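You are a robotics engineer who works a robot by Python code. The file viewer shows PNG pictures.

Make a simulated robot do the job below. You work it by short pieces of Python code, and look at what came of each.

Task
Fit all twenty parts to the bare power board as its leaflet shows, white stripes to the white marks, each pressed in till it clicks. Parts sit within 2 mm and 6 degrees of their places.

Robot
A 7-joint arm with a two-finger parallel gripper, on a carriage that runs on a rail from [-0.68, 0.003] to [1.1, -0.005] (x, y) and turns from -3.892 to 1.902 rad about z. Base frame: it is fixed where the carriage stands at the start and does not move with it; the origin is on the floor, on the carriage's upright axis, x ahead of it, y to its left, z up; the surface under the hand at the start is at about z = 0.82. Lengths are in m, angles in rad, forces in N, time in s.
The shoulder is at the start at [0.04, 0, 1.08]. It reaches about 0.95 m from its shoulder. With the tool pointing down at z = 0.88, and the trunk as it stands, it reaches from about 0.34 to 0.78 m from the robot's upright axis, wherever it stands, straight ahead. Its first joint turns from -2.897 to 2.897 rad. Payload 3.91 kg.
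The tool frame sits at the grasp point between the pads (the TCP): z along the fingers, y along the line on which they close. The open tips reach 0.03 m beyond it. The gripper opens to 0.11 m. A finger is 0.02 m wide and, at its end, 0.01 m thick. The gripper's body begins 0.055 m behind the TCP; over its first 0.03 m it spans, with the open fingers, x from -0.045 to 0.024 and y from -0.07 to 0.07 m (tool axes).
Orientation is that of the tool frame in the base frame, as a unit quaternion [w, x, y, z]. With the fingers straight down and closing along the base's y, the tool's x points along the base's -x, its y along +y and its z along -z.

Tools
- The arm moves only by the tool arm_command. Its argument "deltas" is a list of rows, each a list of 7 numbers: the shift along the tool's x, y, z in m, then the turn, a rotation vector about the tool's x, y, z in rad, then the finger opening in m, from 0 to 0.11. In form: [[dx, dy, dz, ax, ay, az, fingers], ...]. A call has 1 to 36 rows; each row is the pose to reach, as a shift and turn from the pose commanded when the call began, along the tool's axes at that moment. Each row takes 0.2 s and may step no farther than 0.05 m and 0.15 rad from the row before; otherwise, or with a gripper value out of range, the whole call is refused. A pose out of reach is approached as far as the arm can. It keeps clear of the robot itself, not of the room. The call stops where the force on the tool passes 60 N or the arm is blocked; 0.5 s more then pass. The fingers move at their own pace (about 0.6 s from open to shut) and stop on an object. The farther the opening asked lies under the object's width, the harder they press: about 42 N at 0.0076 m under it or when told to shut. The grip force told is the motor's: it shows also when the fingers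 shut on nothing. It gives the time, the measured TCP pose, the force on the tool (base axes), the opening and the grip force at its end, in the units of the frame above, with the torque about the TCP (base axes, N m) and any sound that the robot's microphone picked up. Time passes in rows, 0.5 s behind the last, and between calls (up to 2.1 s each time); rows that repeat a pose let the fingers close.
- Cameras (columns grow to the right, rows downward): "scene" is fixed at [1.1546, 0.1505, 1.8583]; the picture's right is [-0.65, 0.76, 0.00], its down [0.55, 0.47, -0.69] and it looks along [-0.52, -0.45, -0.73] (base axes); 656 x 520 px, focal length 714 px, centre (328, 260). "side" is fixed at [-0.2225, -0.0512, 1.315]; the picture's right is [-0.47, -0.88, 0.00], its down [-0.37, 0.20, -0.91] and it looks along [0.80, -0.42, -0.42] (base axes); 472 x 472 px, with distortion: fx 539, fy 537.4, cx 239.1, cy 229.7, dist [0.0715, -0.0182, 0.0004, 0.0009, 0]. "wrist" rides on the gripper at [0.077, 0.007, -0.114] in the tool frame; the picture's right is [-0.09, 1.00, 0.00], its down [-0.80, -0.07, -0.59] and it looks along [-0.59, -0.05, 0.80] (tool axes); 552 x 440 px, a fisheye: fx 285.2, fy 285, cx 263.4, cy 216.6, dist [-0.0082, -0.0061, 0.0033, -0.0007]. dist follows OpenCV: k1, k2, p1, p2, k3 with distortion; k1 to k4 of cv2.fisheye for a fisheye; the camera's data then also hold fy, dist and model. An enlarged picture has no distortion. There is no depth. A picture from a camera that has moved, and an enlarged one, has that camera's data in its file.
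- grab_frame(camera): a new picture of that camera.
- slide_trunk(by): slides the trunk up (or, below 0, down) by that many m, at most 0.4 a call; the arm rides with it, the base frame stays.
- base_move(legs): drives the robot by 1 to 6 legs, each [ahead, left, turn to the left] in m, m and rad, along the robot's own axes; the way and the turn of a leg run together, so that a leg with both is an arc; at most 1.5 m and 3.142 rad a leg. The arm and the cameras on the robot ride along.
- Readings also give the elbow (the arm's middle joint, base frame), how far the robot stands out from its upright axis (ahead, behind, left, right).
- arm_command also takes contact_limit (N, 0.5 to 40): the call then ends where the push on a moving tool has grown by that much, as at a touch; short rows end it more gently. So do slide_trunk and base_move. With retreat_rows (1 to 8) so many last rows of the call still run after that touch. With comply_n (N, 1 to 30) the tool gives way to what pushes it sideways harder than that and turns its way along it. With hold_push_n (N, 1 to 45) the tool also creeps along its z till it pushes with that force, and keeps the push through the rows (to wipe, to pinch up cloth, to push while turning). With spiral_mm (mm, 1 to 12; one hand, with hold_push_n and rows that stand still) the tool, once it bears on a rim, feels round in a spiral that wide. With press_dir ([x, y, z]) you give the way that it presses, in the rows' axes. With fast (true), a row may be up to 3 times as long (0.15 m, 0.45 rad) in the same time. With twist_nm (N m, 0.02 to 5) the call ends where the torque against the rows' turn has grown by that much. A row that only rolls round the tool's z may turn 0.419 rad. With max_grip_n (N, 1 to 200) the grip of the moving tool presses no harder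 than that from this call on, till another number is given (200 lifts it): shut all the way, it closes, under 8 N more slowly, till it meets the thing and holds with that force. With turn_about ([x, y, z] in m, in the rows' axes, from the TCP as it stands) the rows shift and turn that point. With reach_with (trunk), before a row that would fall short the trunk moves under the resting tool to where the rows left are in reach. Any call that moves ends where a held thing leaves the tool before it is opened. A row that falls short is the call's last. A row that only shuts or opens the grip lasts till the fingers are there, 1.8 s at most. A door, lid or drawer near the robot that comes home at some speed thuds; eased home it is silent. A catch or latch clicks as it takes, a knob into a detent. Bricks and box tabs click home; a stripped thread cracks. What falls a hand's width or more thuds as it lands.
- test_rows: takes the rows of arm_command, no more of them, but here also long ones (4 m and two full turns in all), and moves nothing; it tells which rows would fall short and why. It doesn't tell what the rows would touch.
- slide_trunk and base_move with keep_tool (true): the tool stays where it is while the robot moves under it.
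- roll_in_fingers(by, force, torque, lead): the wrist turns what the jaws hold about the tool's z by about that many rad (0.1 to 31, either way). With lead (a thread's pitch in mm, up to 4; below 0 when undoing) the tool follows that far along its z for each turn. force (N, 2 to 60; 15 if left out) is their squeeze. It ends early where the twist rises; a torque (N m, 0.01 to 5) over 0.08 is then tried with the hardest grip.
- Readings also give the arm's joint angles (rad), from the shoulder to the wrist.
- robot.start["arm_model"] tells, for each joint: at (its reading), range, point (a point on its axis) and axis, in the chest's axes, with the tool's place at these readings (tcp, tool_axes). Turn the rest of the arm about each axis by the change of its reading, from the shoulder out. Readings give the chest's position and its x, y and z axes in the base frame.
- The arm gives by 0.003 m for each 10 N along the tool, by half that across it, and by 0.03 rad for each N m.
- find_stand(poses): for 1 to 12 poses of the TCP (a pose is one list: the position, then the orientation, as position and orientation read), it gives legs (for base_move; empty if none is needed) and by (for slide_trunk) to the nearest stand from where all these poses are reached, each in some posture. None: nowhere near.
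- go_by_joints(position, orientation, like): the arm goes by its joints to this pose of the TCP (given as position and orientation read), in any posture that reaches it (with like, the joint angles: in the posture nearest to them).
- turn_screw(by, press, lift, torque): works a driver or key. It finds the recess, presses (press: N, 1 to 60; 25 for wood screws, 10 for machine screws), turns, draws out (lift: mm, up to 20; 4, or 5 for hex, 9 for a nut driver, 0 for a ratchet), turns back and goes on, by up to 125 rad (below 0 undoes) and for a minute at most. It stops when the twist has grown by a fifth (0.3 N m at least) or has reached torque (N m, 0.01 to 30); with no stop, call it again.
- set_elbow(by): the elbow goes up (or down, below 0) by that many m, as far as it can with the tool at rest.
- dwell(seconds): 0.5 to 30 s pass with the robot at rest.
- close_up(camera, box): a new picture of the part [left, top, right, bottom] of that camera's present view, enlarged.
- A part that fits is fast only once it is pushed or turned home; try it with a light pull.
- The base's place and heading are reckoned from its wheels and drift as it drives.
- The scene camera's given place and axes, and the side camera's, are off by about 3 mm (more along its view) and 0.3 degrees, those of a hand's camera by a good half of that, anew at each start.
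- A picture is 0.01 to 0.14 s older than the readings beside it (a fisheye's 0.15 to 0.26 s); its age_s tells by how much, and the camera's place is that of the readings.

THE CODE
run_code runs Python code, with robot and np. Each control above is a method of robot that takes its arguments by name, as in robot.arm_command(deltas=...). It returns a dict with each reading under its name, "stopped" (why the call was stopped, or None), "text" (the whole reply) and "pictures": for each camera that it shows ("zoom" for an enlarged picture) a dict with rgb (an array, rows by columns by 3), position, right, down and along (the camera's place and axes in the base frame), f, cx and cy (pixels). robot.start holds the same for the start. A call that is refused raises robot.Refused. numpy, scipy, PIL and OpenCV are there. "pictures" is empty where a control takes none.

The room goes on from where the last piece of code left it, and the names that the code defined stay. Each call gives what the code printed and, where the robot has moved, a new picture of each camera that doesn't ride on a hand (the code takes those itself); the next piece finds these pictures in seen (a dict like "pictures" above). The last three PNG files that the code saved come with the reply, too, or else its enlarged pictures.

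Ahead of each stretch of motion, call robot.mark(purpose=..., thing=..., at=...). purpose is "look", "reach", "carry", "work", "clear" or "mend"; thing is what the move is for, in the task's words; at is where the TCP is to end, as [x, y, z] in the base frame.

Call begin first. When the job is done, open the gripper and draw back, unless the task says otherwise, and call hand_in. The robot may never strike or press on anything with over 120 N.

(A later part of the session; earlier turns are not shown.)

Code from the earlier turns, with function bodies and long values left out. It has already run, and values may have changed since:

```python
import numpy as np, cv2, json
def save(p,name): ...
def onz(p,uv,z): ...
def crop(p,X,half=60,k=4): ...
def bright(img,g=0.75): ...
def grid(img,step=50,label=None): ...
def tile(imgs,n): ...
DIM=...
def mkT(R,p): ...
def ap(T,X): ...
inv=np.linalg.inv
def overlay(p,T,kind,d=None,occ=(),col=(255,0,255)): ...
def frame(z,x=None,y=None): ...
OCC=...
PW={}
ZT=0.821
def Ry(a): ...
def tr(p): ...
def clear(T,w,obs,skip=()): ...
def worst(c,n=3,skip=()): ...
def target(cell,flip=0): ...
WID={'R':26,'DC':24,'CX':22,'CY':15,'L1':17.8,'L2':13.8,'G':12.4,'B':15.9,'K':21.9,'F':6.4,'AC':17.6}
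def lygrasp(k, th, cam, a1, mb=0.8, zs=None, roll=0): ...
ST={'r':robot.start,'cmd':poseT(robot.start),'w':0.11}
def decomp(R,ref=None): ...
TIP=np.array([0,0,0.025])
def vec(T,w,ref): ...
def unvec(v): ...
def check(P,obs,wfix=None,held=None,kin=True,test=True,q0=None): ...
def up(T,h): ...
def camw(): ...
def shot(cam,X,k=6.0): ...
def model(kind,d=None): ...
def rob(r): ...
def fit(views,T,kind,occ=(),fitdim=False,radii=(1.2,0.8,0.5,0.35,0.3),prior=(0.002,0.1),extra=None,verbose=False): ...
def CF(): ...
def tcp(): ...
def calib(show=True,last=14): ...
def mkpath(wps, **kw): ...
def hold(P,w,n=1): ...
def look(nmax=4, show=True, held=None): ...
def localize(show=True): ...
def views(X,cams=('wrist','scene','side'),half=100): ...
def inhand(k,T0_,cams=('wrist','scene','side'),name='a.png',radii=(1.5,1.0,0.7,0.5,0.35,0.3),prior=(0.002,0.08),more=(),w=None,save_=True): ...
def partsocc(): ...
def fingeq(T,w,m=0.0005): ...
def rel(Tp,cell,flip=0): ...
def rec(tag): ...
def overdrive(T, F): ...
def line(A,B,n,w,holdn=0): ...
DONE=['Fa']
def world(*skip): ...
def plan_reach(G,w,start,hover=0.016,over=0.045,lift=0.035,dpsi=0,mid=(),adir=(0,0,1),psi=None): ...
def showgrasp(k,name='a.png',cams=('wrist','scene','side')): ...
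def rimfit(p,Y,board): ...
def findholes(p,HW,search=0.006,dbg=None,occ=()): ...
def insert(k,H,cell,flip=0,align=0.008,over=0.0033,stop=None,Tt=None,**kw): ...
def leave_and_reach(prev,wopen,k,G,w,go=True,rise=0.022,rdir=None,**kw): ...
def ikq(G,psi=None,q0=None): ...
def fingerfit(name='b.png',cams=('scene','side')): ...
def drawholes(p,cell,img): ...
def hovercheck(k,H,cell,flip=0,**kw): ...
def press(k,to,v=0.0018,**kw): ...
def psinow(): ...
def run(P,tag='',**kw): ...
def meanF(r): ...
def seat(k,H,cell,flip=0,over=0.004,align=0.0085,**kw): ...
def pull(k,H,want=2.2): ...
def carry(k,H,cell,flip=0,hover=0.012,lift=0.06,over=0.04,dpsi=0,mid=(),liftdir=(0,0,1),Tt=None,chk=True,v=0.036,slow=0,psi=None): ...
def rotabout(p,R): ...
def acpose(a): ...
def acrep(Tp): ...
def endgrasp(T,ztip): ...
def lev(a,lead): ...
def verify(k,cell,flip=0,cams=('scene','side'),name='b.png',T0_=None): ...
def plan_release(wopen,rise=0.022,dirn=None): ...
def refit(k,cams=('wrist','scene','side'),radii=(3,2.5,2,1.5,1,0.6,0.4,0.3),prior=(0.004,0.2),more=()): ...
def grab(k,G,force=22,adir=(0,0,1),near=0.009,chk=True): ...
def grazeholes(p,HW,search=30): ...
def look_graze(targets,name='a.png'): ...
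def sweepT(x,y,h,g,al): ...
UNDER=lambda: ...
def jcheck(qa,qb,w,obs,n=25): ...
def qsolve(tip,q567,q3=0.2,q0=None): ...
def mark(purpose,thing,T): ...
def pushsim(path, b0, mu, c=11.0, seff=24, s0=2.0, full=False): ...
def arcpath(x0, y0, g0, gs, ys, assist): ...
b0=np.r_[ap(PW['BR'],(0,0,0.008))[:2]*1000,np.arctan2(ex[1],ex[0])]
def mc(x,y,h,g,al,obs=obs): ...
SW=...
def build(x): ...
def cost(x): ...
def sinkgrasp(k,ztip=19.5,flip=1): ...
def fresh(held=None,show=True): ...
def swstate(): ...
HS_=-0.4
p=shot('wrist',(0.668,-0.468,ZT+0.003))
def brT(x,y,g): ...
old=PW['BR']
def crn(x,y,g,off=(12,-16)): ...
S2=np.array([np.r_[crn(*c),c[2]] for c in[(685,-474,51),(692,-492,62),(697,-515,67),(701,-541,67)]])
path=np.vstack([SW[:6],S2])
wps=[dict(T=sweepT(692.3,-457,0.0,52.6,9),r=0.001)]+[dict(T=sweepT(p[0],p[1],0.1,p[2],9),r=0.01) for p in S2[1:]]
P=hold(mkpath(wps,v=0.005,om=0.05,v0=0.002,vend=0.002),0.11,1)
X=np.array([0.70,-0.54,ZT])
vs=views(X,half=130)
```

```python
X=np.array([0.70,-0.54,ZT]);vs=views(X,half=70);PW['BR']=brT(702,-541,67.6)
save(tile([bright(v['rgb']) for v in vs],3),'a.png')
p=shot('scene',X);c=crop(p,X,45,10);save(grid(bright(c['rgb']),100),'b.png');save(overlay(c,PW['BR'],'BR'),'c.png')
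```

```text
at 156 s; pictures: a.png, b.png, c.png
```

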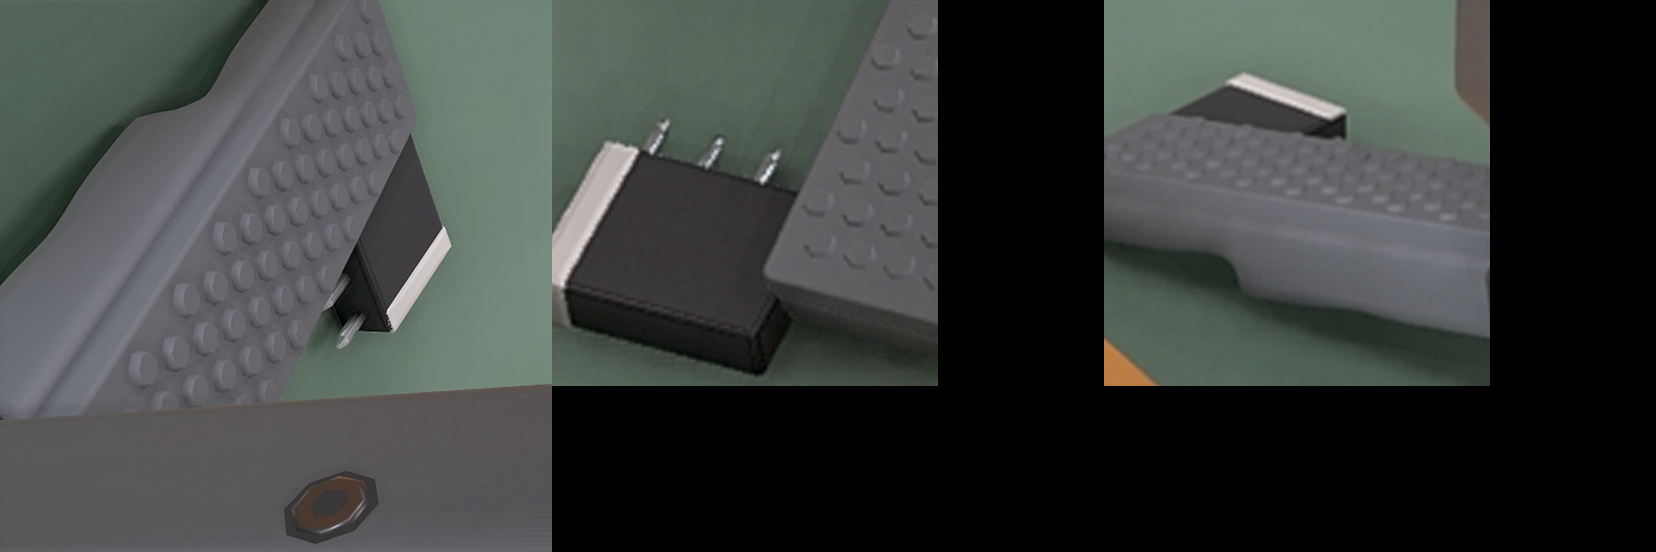

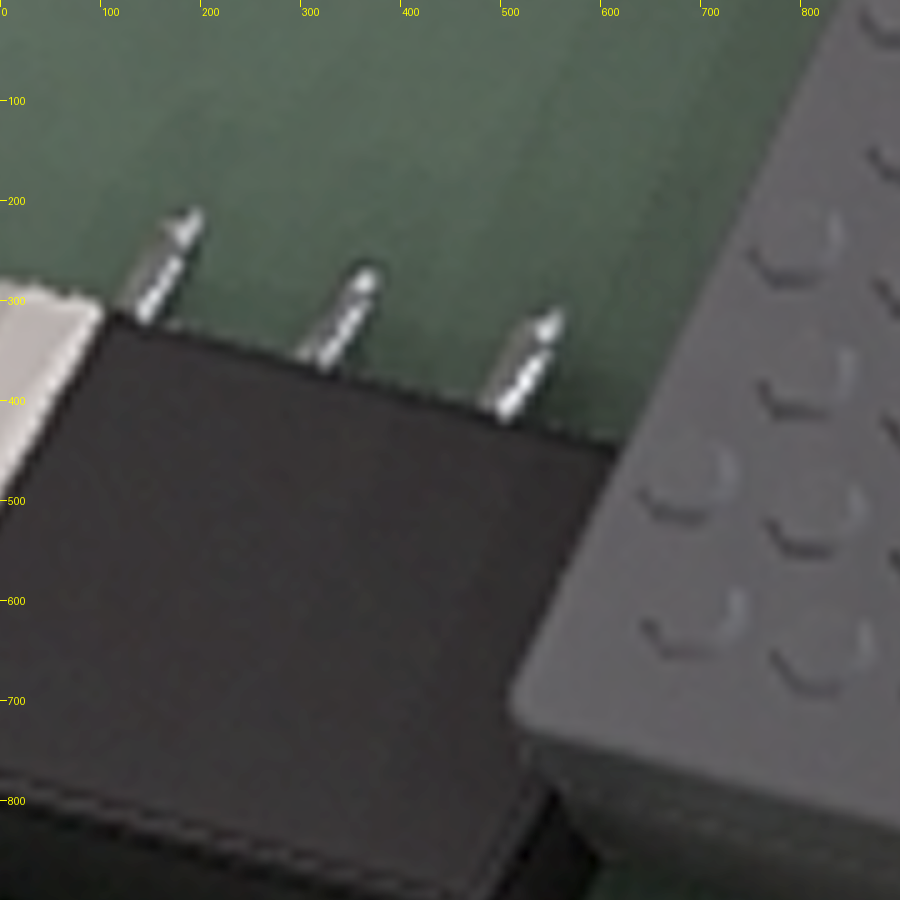

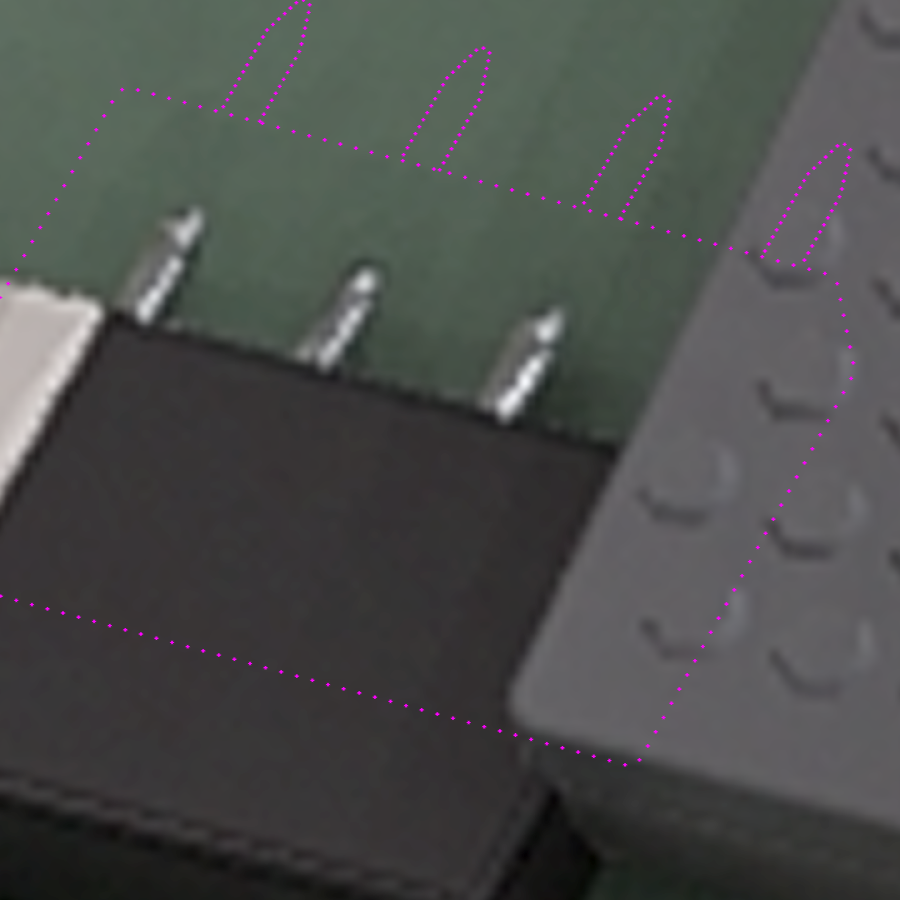

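```python
DIM['BR']=[24,6,18];T0_=brT(709.5,-537,67.6);T0_[2,3]=ZT+0.003
X=ap(T0_,(0,0,0.007));vs=views(X,half=100);oc=fingeq(tcp(),0.11,0.0008)+OCC
Tp,d,e=fit(vs,T0_,'BR',oc,radii=(2.5,2,1.5,1,0.7,0.5),prior=(0.004,0.2));Tp,d,e=fit(vs,Tp,'BR',oc,fitdim=True,radii=(1.2,0.8,0.5,0.35,0.3));print(Tp.round(4),d,e)
save(tile([overlay(v,Tp,'BR',d,oc) for v in vs],3),'a.png')
```

```text
[[ 0.3843  0.013   0.9231  0.7029]
 [-0.9232 -0.0026  0.3843 -0.54  ]
 [ 0.0074 -0.9999  0.0109  0.8243]
 [ 0.      0.      0.      1.    ]] [24.1371  7.0522 17.5298] 0.03723271153953786
at 156 s; pictures: a.png
```

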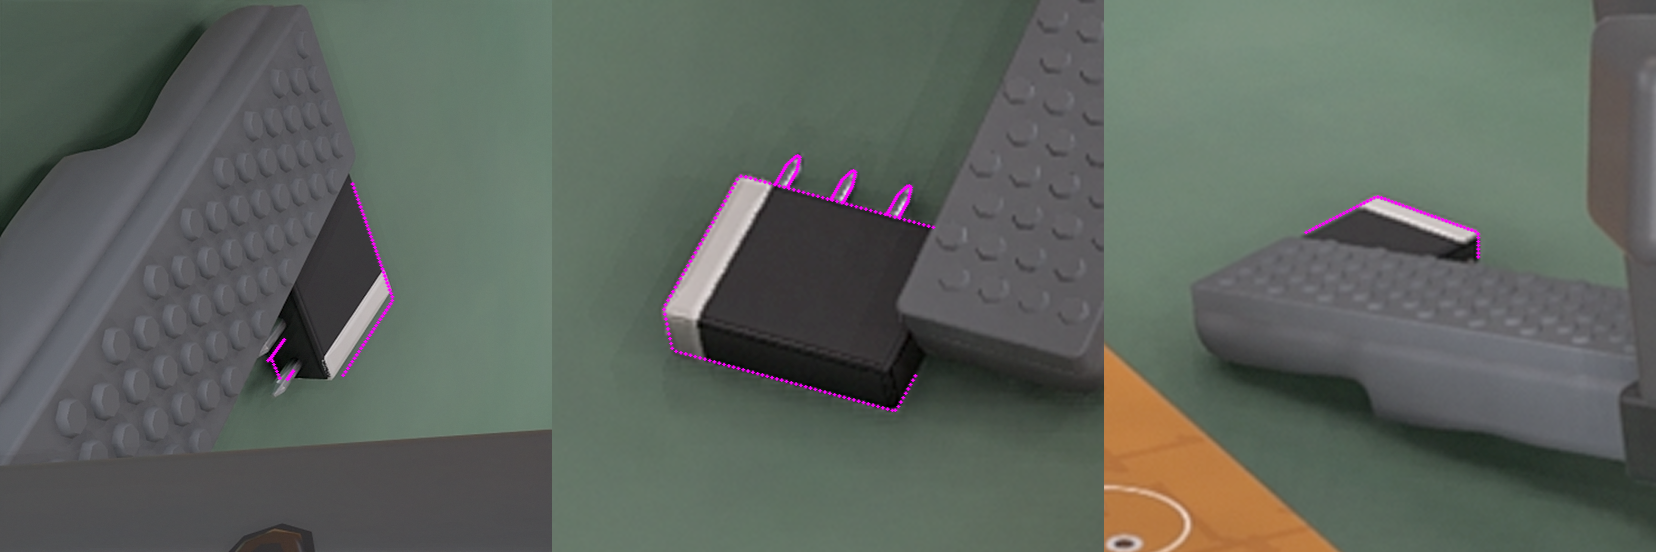

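```python
DIM['BR']=[24.1,7.0,17.5];WID['BR']=24.1;PW['BR']=mkT(frame(Tp[:3,2]*[1,1,0],x=Tp[:3,0]*[1,1,0]),np.r_[Tp[:2,3],ZT+0.0035])
def a1of(th,m=0.5): return 20*np.cos(np.radians(th))+m
for th in(45,42,40):
    G=lygrasp('BR',th,-1,a1of(th,0.8),0.4);Gp=target('BR')@inv(PW['BR'])@G
    print(th,worst(clear(G,0.034,world('BR')),4,skip=('table',)),ikq(G)[0],'psi %.2f'%decomp(G[:3,:3])[2],'\n  place',worst(clear(Gp,0.028,world('BR')),6),ikq(Gp)[0])
th=43;G=lygrasp('BR',th,-1,a1of(th,0.8),0.4);T=tcp();lf=T[:3,0]
def plan_reach(G,w,start,hover=0.016,over=0.045,lift=0.035,dpsi=0,mid=(),adir=(0,0,1),psi=None,v0=0.012):
    adir=np.array(adir,float);S=unvec(start);psi=decomp(G[:3,:3],start[5]+dpsi if psi is None else psi)[2]
    wps=([dict(T=up(S,lift),r=lift*0.8,w=start[6])] if lift else [])+[dict(m,w=m.get('w',w)) for m in mid]+[dict(T=up(tr(adir*hover)@G,over),psi=psi,w=w,r=over*0.8),dict(T=tr(adir*(hover+0.004))@G,v=0.016,r=0.001),dict(T=tr(adir*hover)@G,v=0.002)]
    P=mkpath(wps,start=start,v0=v0,vend=0.0012);return hold(P,w,2)
s=vec(T,0.11,psinow())
P=plan_reach(G,0.036,s,hover=0.013,over=0.03,lift=0,mid=[dict(T=tr(lf*0.003+[0,0,0.003])@T,w=0.11,r=0.002,v=0.005),dict(T=tr(lf*0.008+[0,0,0.035])@T,w=0.11,r=0.02)],v0=0.003)
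check(P,world())
```

```text
45 ['AC*:6.5', 'plugs*:11.8', 'under:16.9', 'board:16.9'] e0.0 m0.23 j4 [ 0.67  1.56 -0.16  0.27 -0.53  1.7  -1.07] psi 0.39 
  place ['rail:0.7', 'under:0.8', 'board:0.8', 'T1:12.2', 'leaflet*:24.4', 'R:30.2'] e0.0 m0.34 j6 [ 1.42  1.22  0.57  1.04 -0.14  1.67 -2.53]
42 ['AC*:8.5', 'under:17.9', 'board:17.9', 'rail*:20.6'] e0.0 m0.40 j4 [ 0.67  1.46 -0.15  0.44 -0.5   1.6  -1.03] psi 0.39 
  place ['rail:0.7', 'under:0.8', 'board:0.8', 'T1:12.3', 'leaflet*:18.4', 'R:30.3'] e0.0 m0.27 j6 [ 1.41  1.25  0.57  0.98 -0.12  1.73 -2.54]
40 ['AC*:10.4', 'under:18.5', 'board:18.5', 'rail*:21.7'] e0.0 m0.45 j6 [ 0.67  1.43 -0.14  0.5  -0.48  1.55 -1.02] psi 0.39 
  place ['rail:0.7', 'under:0.8', 'board:0.8', 'T1:12.3', 'leaflet*:14.6', 'R:30.4'] e0.0 m0.23 j6 [ 1.4   1.28  0.56  0.95 -0.1   1.78 -2.54]
30 rows; BR:3.9@0 table:6.0@0 Sb*:11.5@0 Sa*:18.8@0 AC*:20.1@27 under:21.1@27 board:21.1@27
  ik err 0.0 margin 0.39 joint/row (np.int64(6), 29) [ 0.64  1.46 -0.26  0.43 -0.41  1.61 -1.06]
  test: every row is in reach
at 156 s; pictures: scene, side
```

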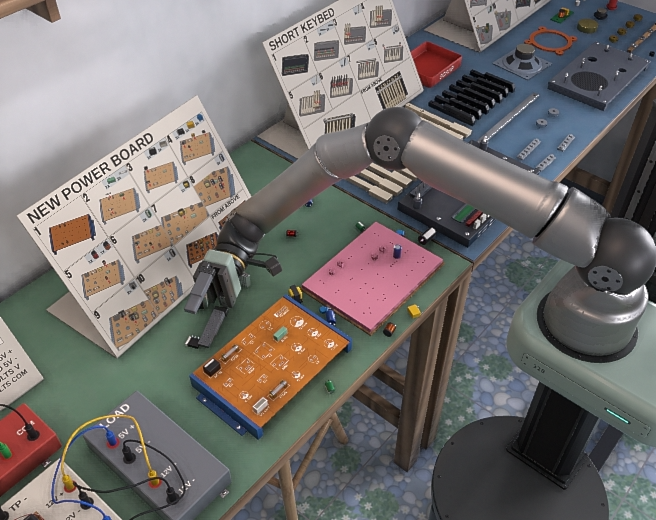

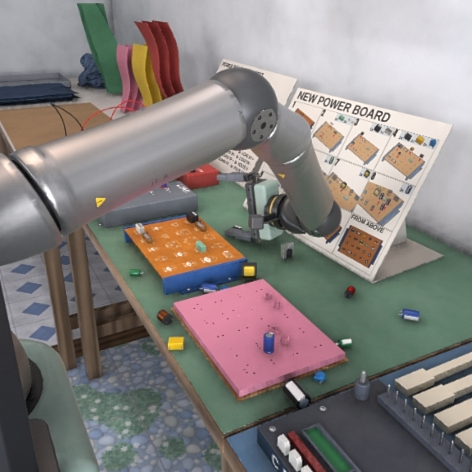

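```python
th=42;G=lygrasp('BR',th,-1,a1of(th,0.8),0.4)
P=plan_reach(G,0.036,s,hover=0.013,over=0.03,lift=0,mid=[dict(T=tr(lf*0.003+[0,0,0.003])@T,w=0.11,r=0.002,v=0.005),dict(T=tr(lf*0.008+[0,0,0.035])@T,w=0.11,r=0.02)],v0=0.003)
check(P,world());mark('reach','bridge',G);r=run(P,'to BR');look();rec('hover BR');refit('BR',radii=(2,1.5,1,0.6,0.4,0.3));showgrasp('BR','b.png')
```

```text
30 rows; BR:3.9@0 table:6.0@0 Sb*:11.5@0 Sa*:18.8@0 AC*:21.2@27 under:21.3@27 board:21.3@27
  ik err 0.0 margin 0.42 joint/row (np.int64(6), 29) [ 0.64  1.44 -0.25  0.47 -0.4   1.59 -1.06]
  test: every row is in reach
[to BR] n=30 t=162.0 stop=None F=[-0.1, -0.6, -0.7] M=[0.01, 0.01, 0.08] w=37.9 g=0.2 q=[ 0.61  1.47 -0.45  0.42 -0.2   1.6  -1.1 ] ['mean force: [-0.18, -0.03, -0.02]']
seen-read [-2.14 -0.36 -1.29  1.28 -1.29  1.15] n 28 res 0.1 sig [0.15 0.09 0.18] 
goal-seen [-0.91  2.13  0.05  4.76  3.84  4.46]
refit BR [-0.04 -0.25  0.02] [-0.2  0.4 -0.6] 0.066
at 162 s; pictures: scene, side, a.png, b.png
```

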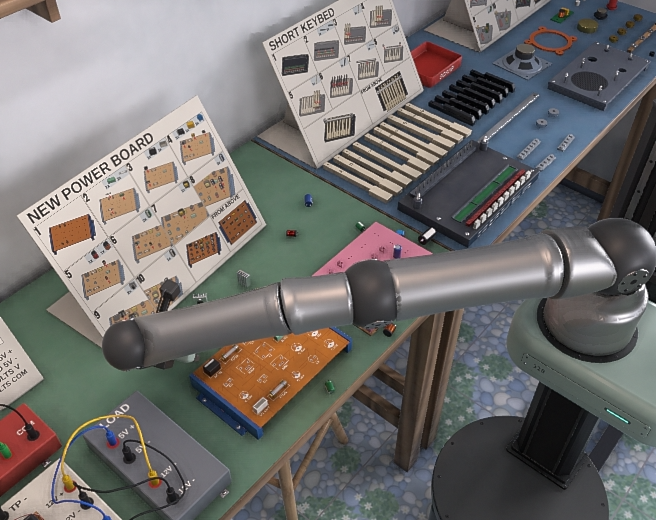

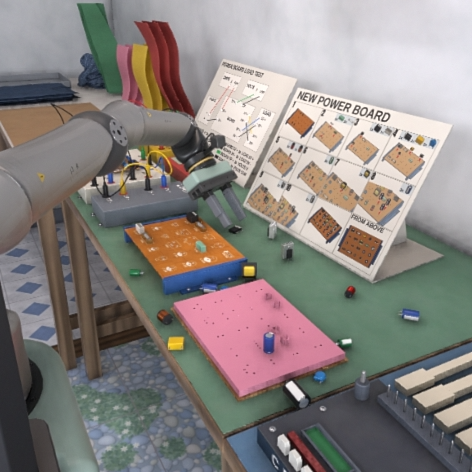

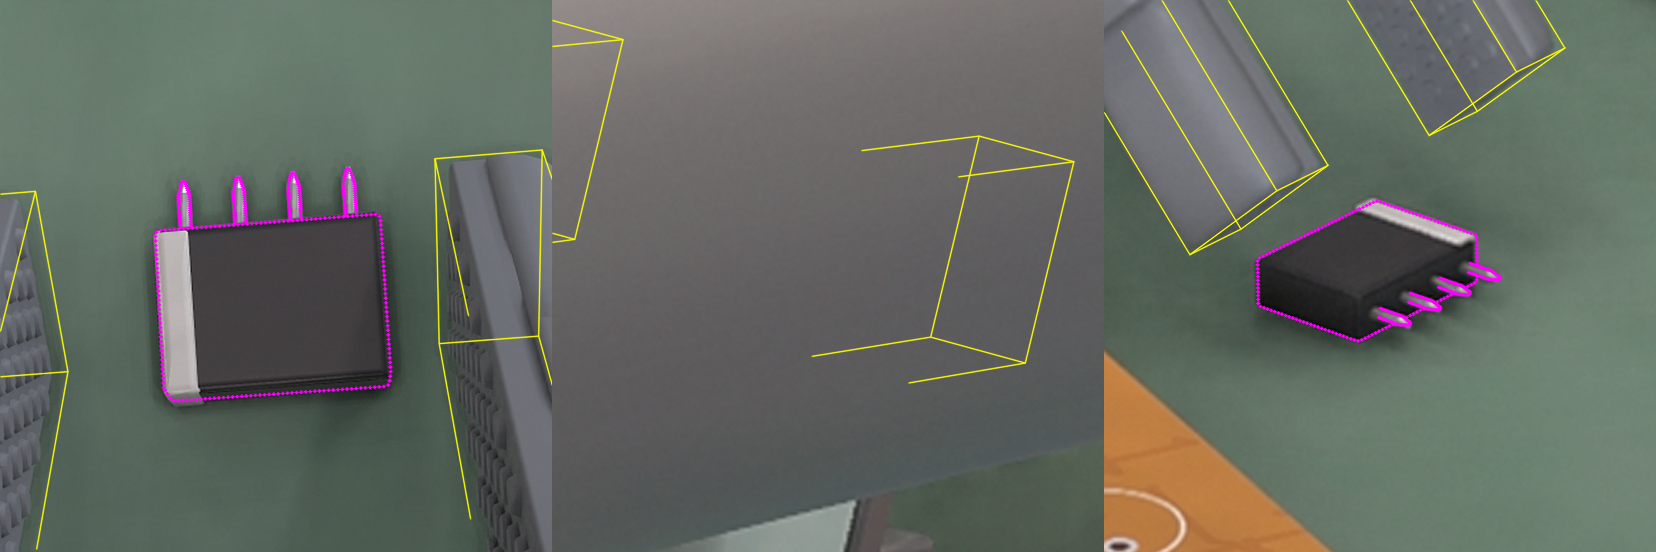

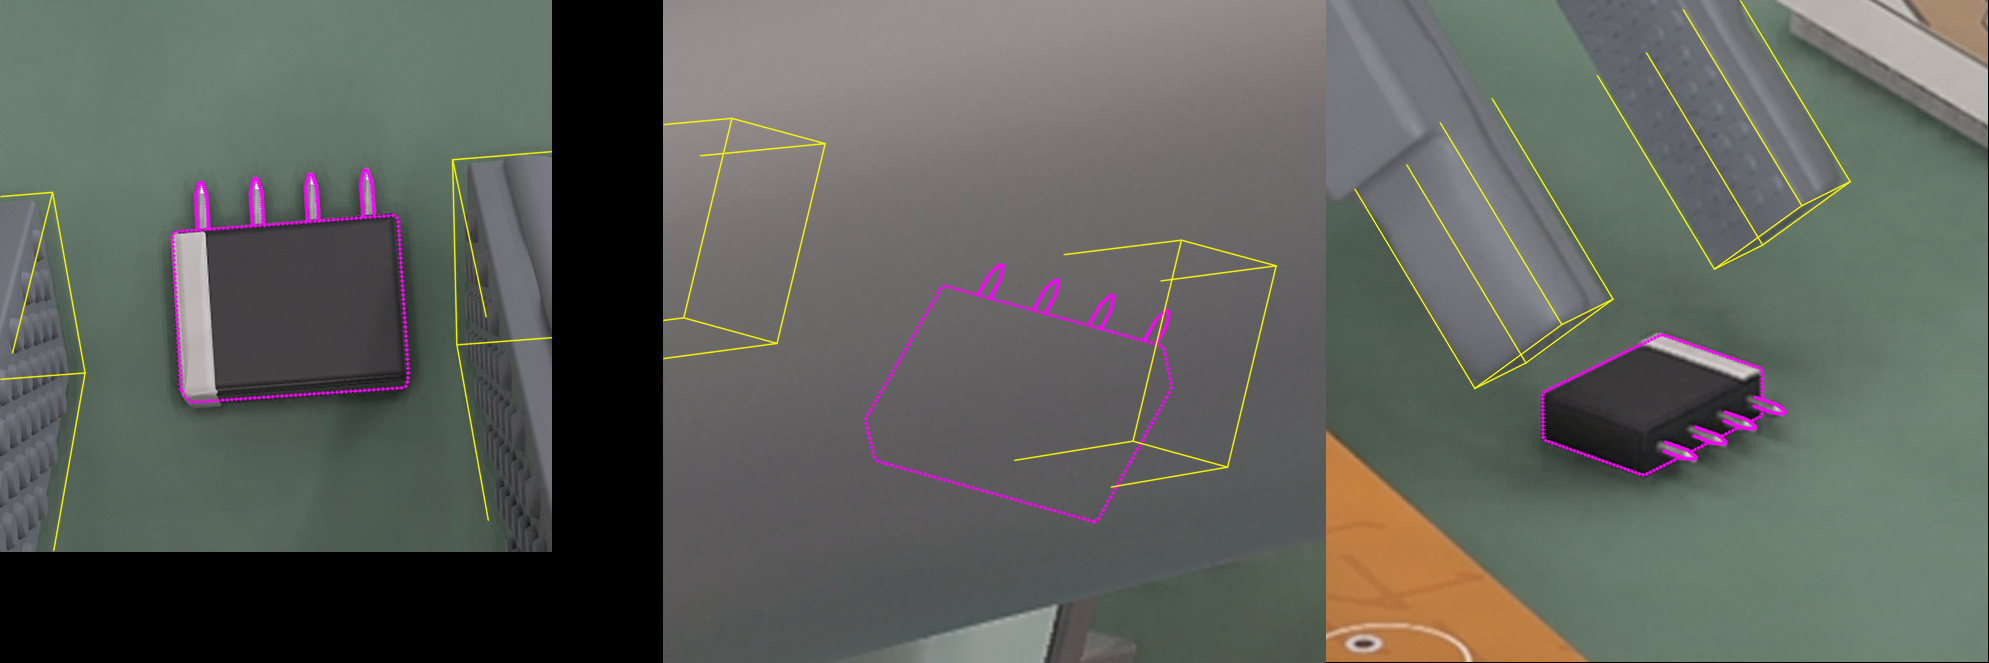

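```python
PW['BR']=mkT(frame(PW['BR'][:3,2]*[1,1,0],x=PW['BR'][:3,0]*[1,1,0]),np.r_[PW['BR'][:2,3],ZT+0.0035])
G=lygrasp('BR',th,-1,a1of(th,0.6),0.3);Tk=grab('BR',G,28);Tp=inhand('BR',Tk,cams=('wrist','side'));H=inv(tcp())@Tp
def gripinfo(k,H):
    c=ap(inv(H),np.array([[0.01,0,0.03],[-0.01,0,0.03]]));print('finger tip corners in part frame',(c*1000).round(1).tolist(),'hand axis',inv(H)[:3,2].round(2))
gripinfo('BR',H)
```

```text
5 rows; table:0.3@3 AC*:8.7@3 under:17.6@3 board:17.6@3 rail*:21.5@3 plugs*:21.6@3 board*:23.5@3
[grip BR] n=6 t=164.1 stop=None F=[-0.2, 0.4, 0.0] M=[0.0, -0.01, 0.01] w=23.1 g=24.1 q=[ 0.62  1.5  -0.45  0.39 -0.2   1.61 -1.1 ] ['mean force: [0.17, 0.11, -0.05]']
seen-read [-1.24  0.09 -1.23  0.59  0.27 -0.5 ] n 26 res 0.1 sig [0.14 0.09 0.14] 
goal-seen [ 0.33 -0.08  0.24 -3.85 -3.37 -5.43]
fit BR shift [-0.58 -0.28  0.12] rot(part axes, deg) [-0.5 -0.4  0.2] res 0.062
finger tip corners in part frame [[-0.2, -9.9, 0.9], [-0.2, 3.4, 15.8]] hand axis [-0.    0.75 -0.66]
at 164 s; pictures: scene, side, a.png
```

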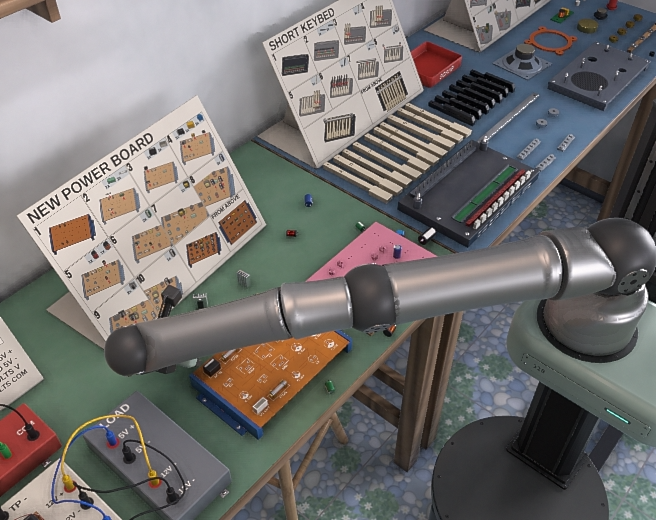

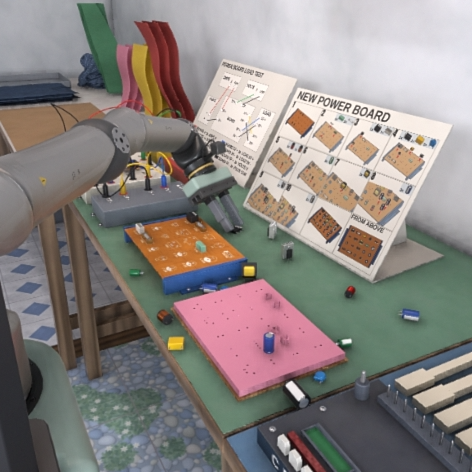

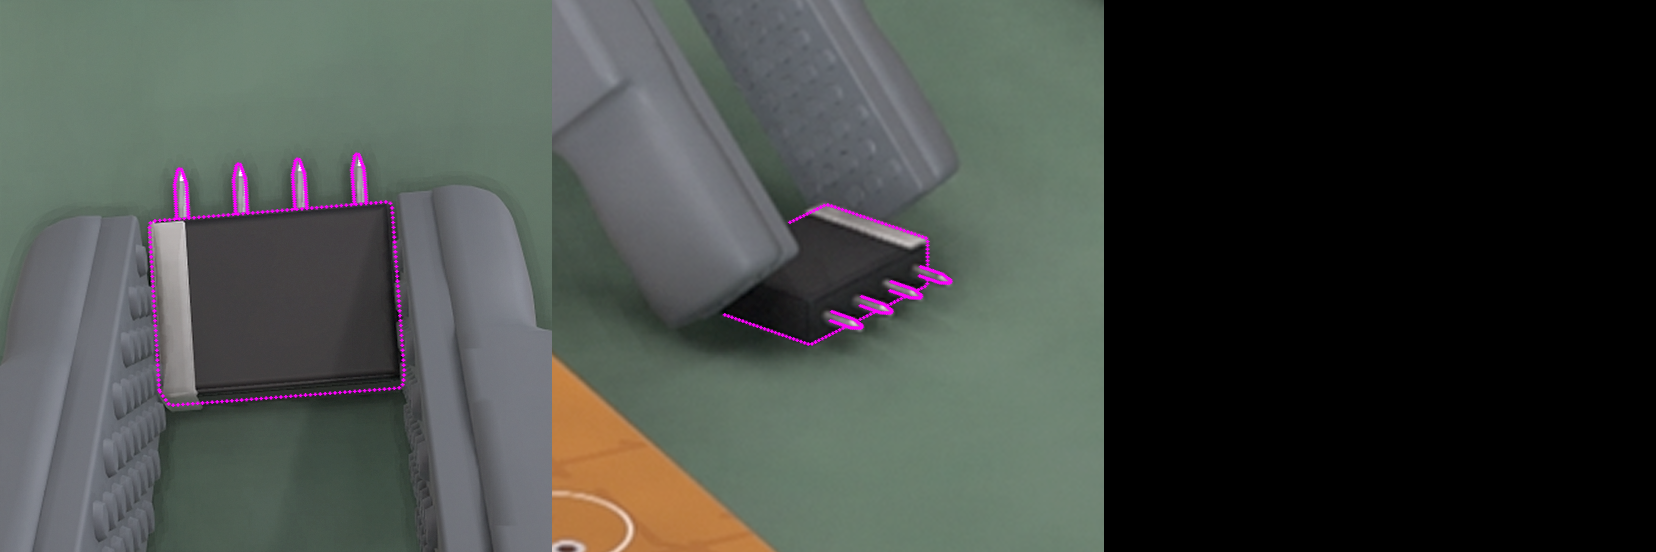

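```python
DIM['BR']=[24.1,7.0,17.8]
def carry(k,H,cell,flip=0,hover=0.0105,lift=0.06,over=0.04,dpsi=0,mid=(),liftdir=(0,0,1),Tt=None,chk=True,v=0.036,slow=0,psi=None,adir=(0,0,1)):
    Gp=(target(cell,flip) if Tt is None else Tt)@inv(H);T=tcp();psi=decomp(Gp[:3,:3],psinow()+dpsi if psi is None else psi)[2];ld=np.array(liftdir,float)
    wps=([dict(T=tr(ld*slow)@T,r=0.001,v=0.004)] if slow else [])+[dict(T=tr(ld*lift)@T,r=lift*0.6)]+list(mid)+[dict(T=tr(np.array(adir)*over)@up(Gp,hover),psi=psi,r=over*0.8),dict(T=up(Gp,hover+0.004),v=0.016,r=0.001),dict(T=up(Gp,hover),v=0.0017)]
    P=mkpath(wps,vend=0.001,v0=0.003,v=v);P=hold(P,P[-1,6],2)
    if chk: check(P,world(),wfix=ST['r']['gripper_width'],held=(k,H))
    return P,Gp
P,Gp=carry('BR',H,'BR',lift=0.06,over=0.025,liftdir=(-0.15,0,1))
```

```text
23 rows; held-under:4.5@20 held-board:4.5@20 held-table:8.6@0 table:8.7@0 rail:9.7@20 under:11.3@20 board:11.3@20
  ik err 0.0 margin 0.24 joint/row (np.int64(6), 16) [ 1.38  1.23  0.51  0.98 -0.06  1.75 -2.56]
  test: every row is in reach
at 164 s; pictures: scene, side
```

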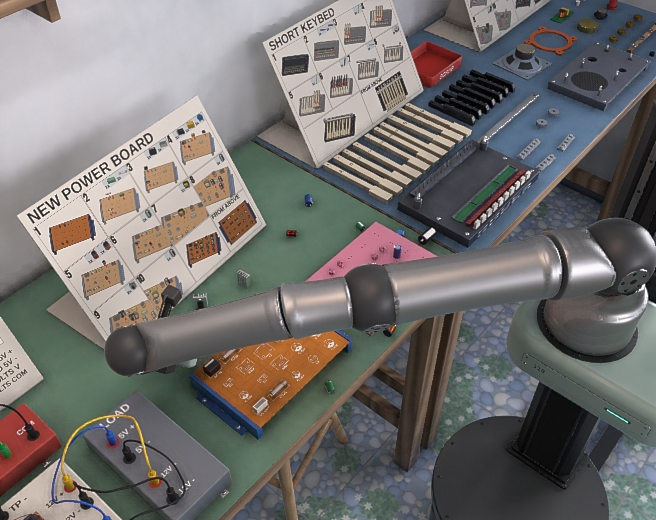

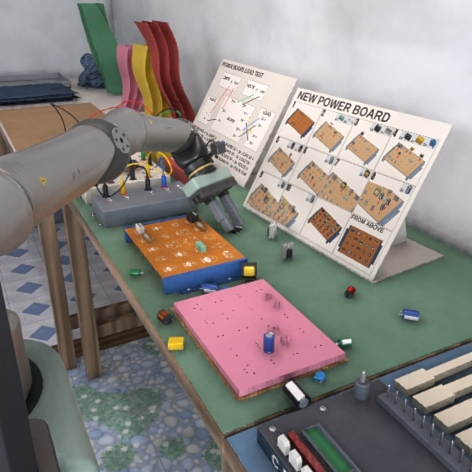

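```python
mark('carry','bridge',Gp);r=run(P,'carry BR');H=hovercheck('BR',H,'BR');save(cv2.resize(ST['full'],None,fx=2,fy=2),'b.png')
```

```text
[carry BR] n=23 t=168.8 stop=None F=[1.1, -0.9, -0.8] M=[0.01, -0.01, -0.03] w=23.1 g=24.5 q=[ 1.23  1.17  0.17  1.    0.19  1.75 -2.71] ['mean force: [0.46, 0.1, -0.08]']
seen-read [-0.63  0.12 -0.21  0.96  1.38  1.12] n 42 res 0.12 sig [0.04 0.03 0.04] 
goal-seen [-0.1  -0.67 -0.07  0.46 -1.3   3.16]
fit BR shift [ 0.17  0.16 -0.05] rot(part axes, deg) [-0.2  0.1  0.1] res 0.05
part in place frame: mm [ 0.3   0.82 10.51] deg [-0.2  0.1 -0.1]
pin tips off holes [array([0.29, 0.79, 4.49]), array([0.29, 0.8 , 4.51]), array([0.29, 0.81, 4.52]), array([0.29, 0.82, 4.53])]
at 169 s; pictures: scene, side, a.png, b.png
```

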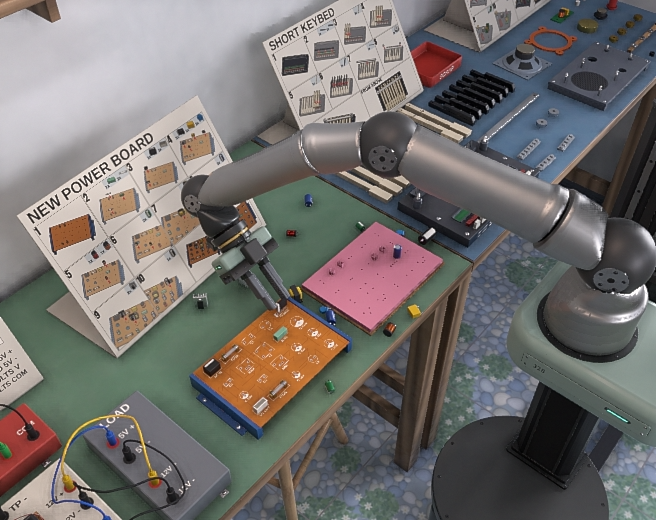

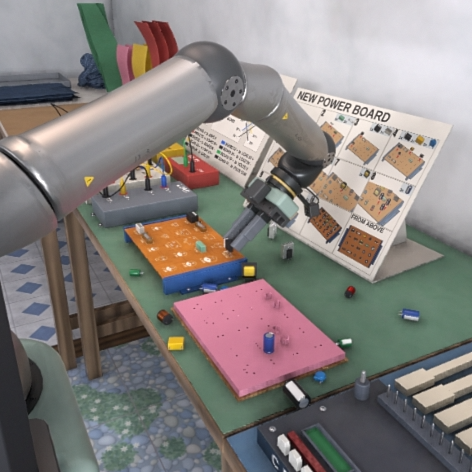

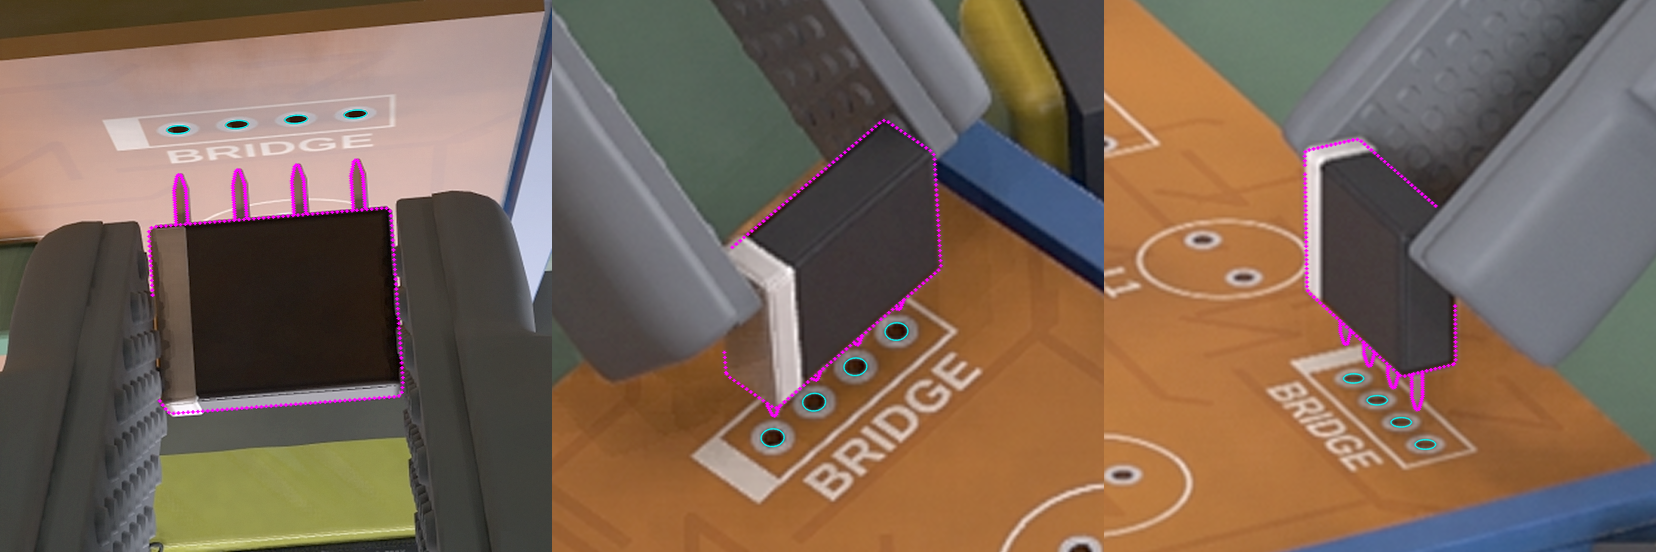

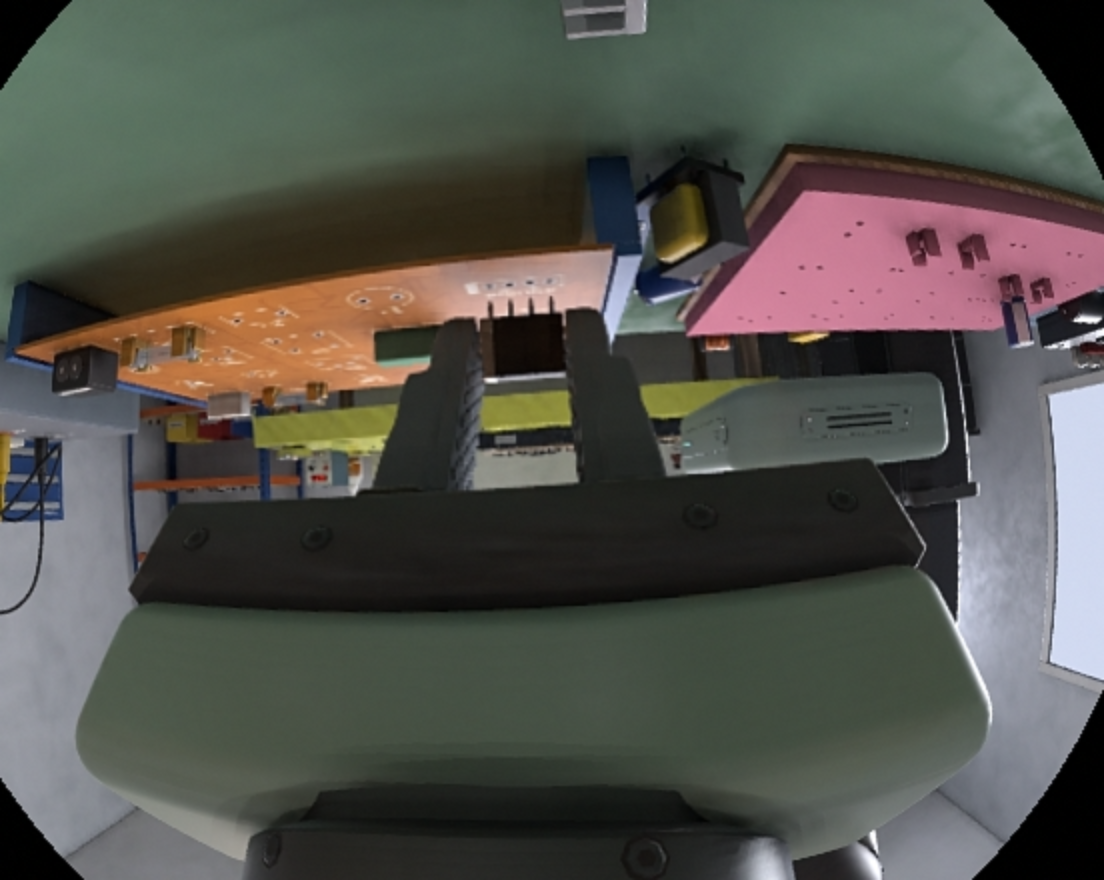

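```python
H=seat('BR',H,'BR',0,over=0.005,align=0.008);gripinfo('BR',H)
```

```text
[insert BR] n=10 t=170.9 stop=None F=[-0.9, 1.8, 16.0] M=[0.35, 0.0, 0.02] w=23.1 g=24.5 q=[ 1.23  1.2   0.17  0.97  0.19  1.76 -2.72] ['mean force: [-0.56, 1.34, 15.12]', 'heard: snap']
[pull BR] n=5 t=172.0 stop=None F=[0.2, 0.4, -0.8] M=[-0.01, 0.01, 0.03] w=23.1 g=24.1 q=[ 1.24  1.19  0.18  0.98  0.19  1.75 -2.72] ['mean force: [0.27, -0.28, -0.61]', 'heard: pop']
seen-read [-1.74  1.19  0.03 -1.07  0.96  2.25] n 23 res 0.11 sig [0.06 0.07 0.05] 
goal-seen [-0.12 -0.15 -0.04  0.86  3.71  0.72]
fit BR shift [ 0.01 -0.37 -0.02] rot(part axes, deg) [-1.2  0.8 -0.3] res 0.056
part in place frame: mm [ 0.26 -0.24  2.52] deg [-1.2  0.6 -0.3]
pin tips off holes [array([ 0.2 , -0.42, -3.56]), array([ 0.2 , -0.38, -3.51]), array([ 0.2 , -0.35, -3.45]), array([ 0.2 , -0.31, -3.39])]
NOT SEATED
finger tip corners in part frame [[-0.3, -9.7, 0.7], [-0.6, 3.3, 16.0]] hand axis [ 0.    0.76 -0.65]
at 172 s; pictures: scene, side, a.png
```

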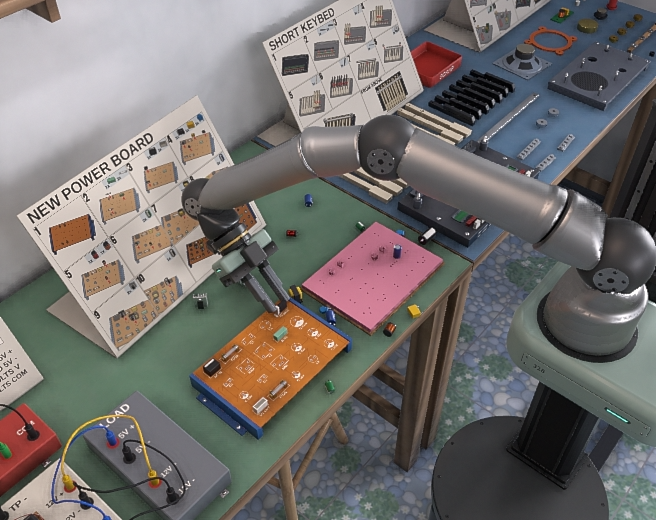

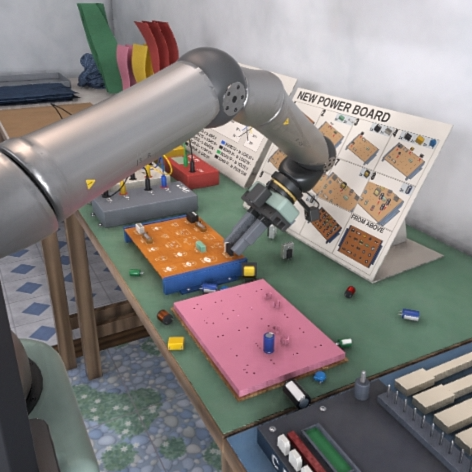

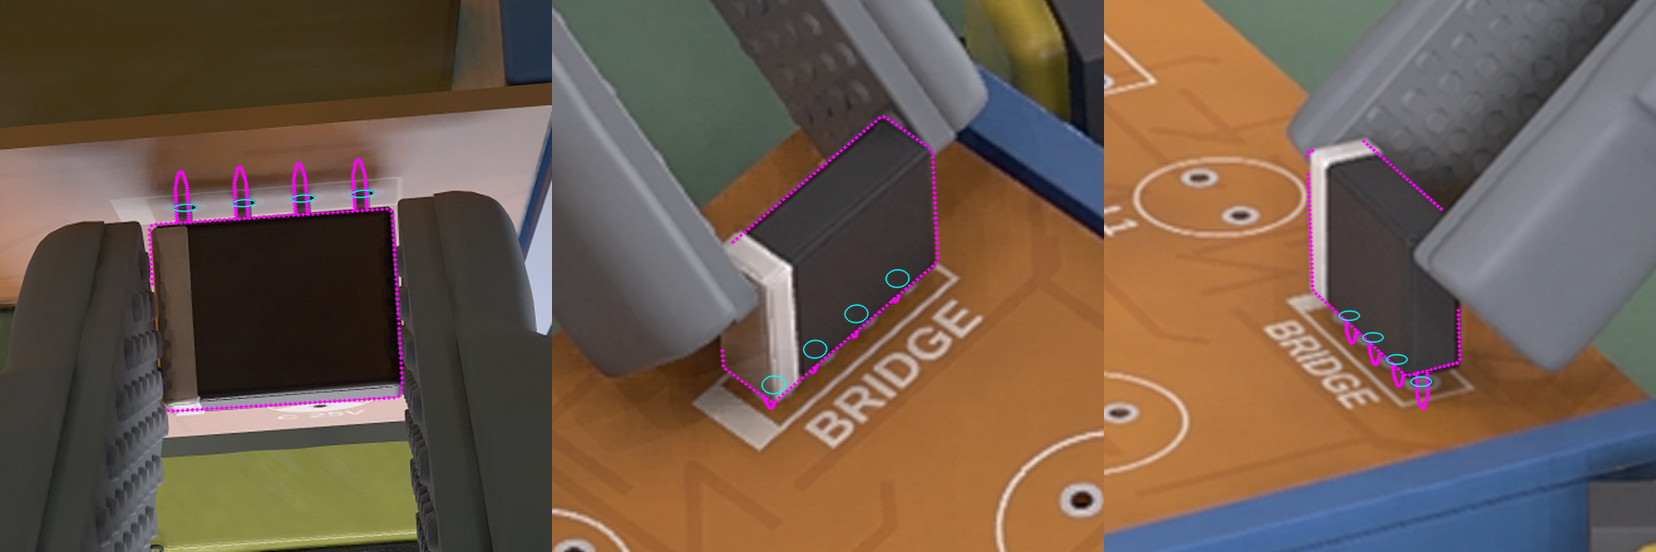

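```python
def pull2(k,H,extra=0.0005):
    look(held=(k,H),show=False);cmd=ST['goal'];sink=(ap(tcp(),TIP)-ap(cmd,TIP))[2];F=meanF(ST['r'])[2];h=min(sink,F/2300)+extra
    print('pressed %.1f mm past, %.1f N -> rise %.1f'%(sink*1000,F,h*1000))
    return run(line(cmd,up(cmd,h),3,ST['w'],2),'pull '+k,base=cmd)
def seat(k,H,cell,flip=0,over=0.004,align=0.0085,**kw):
    r=insert(k,H,cell,flip,align=align,over=over,**kw);ok='snap' in r['text']
    if ok: r=pull2(k,H);ok='pop' not in r['text']
    H=hovercheck(k,H,cell,flip);print('SEATED' if ok else 'NOT SEATED')
    if ok: PW[k]=tcp()@H;DONE.append(k)
    return H
ST['purpose']='mend'
cmd=ST['goal'];Gp=target('BR')@inv(H);mark('mend','bridge',up(Gp,0.008))
r=run(line(cmd,up(cmd,0.0055),3,0.0,2),'lift BR',base=cmd);H=hovercheck('BR',H,'BR')
```

```text
[lift BR] n=5 t=173.1 stop=None F=[-0.6, 0.5, 0.3] M=[-0.02, 0.04, 0.04] w=23.1 g=24.0 q=[ 1.24  1.18  0.18  0.98  0.19  1.76 -2.72] ['mean force: [0.06, -0.12, 0.12]']
seen-read [-0.76 -1.09 -0.69  1.27 -0.56  2.08] n 39 res 0.17 sig [0.04 0.04 0.04] 
goal-seen [-0.53  0.64  0.12 -0.5   4.38  0.54]
fit BR shift [-0.04  0.24 -0.02] rot(part axes, deg) [ 0.7 -0.8  0.2] res 0.051
part in place frame: mm [ 0.65 -0.75  7.87] deg [-0.4 -0.3 -0.1]
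pin tips off holes [array([ 0.68, -0.81,  1.91]), array([ 0.68, -0.8 ,  1.89]), array([ 0.68, -0.79,  1.86]), array([ 0.68, -0.77,  1.83])]
at 173 s; pictures: scene, side, a.png
```

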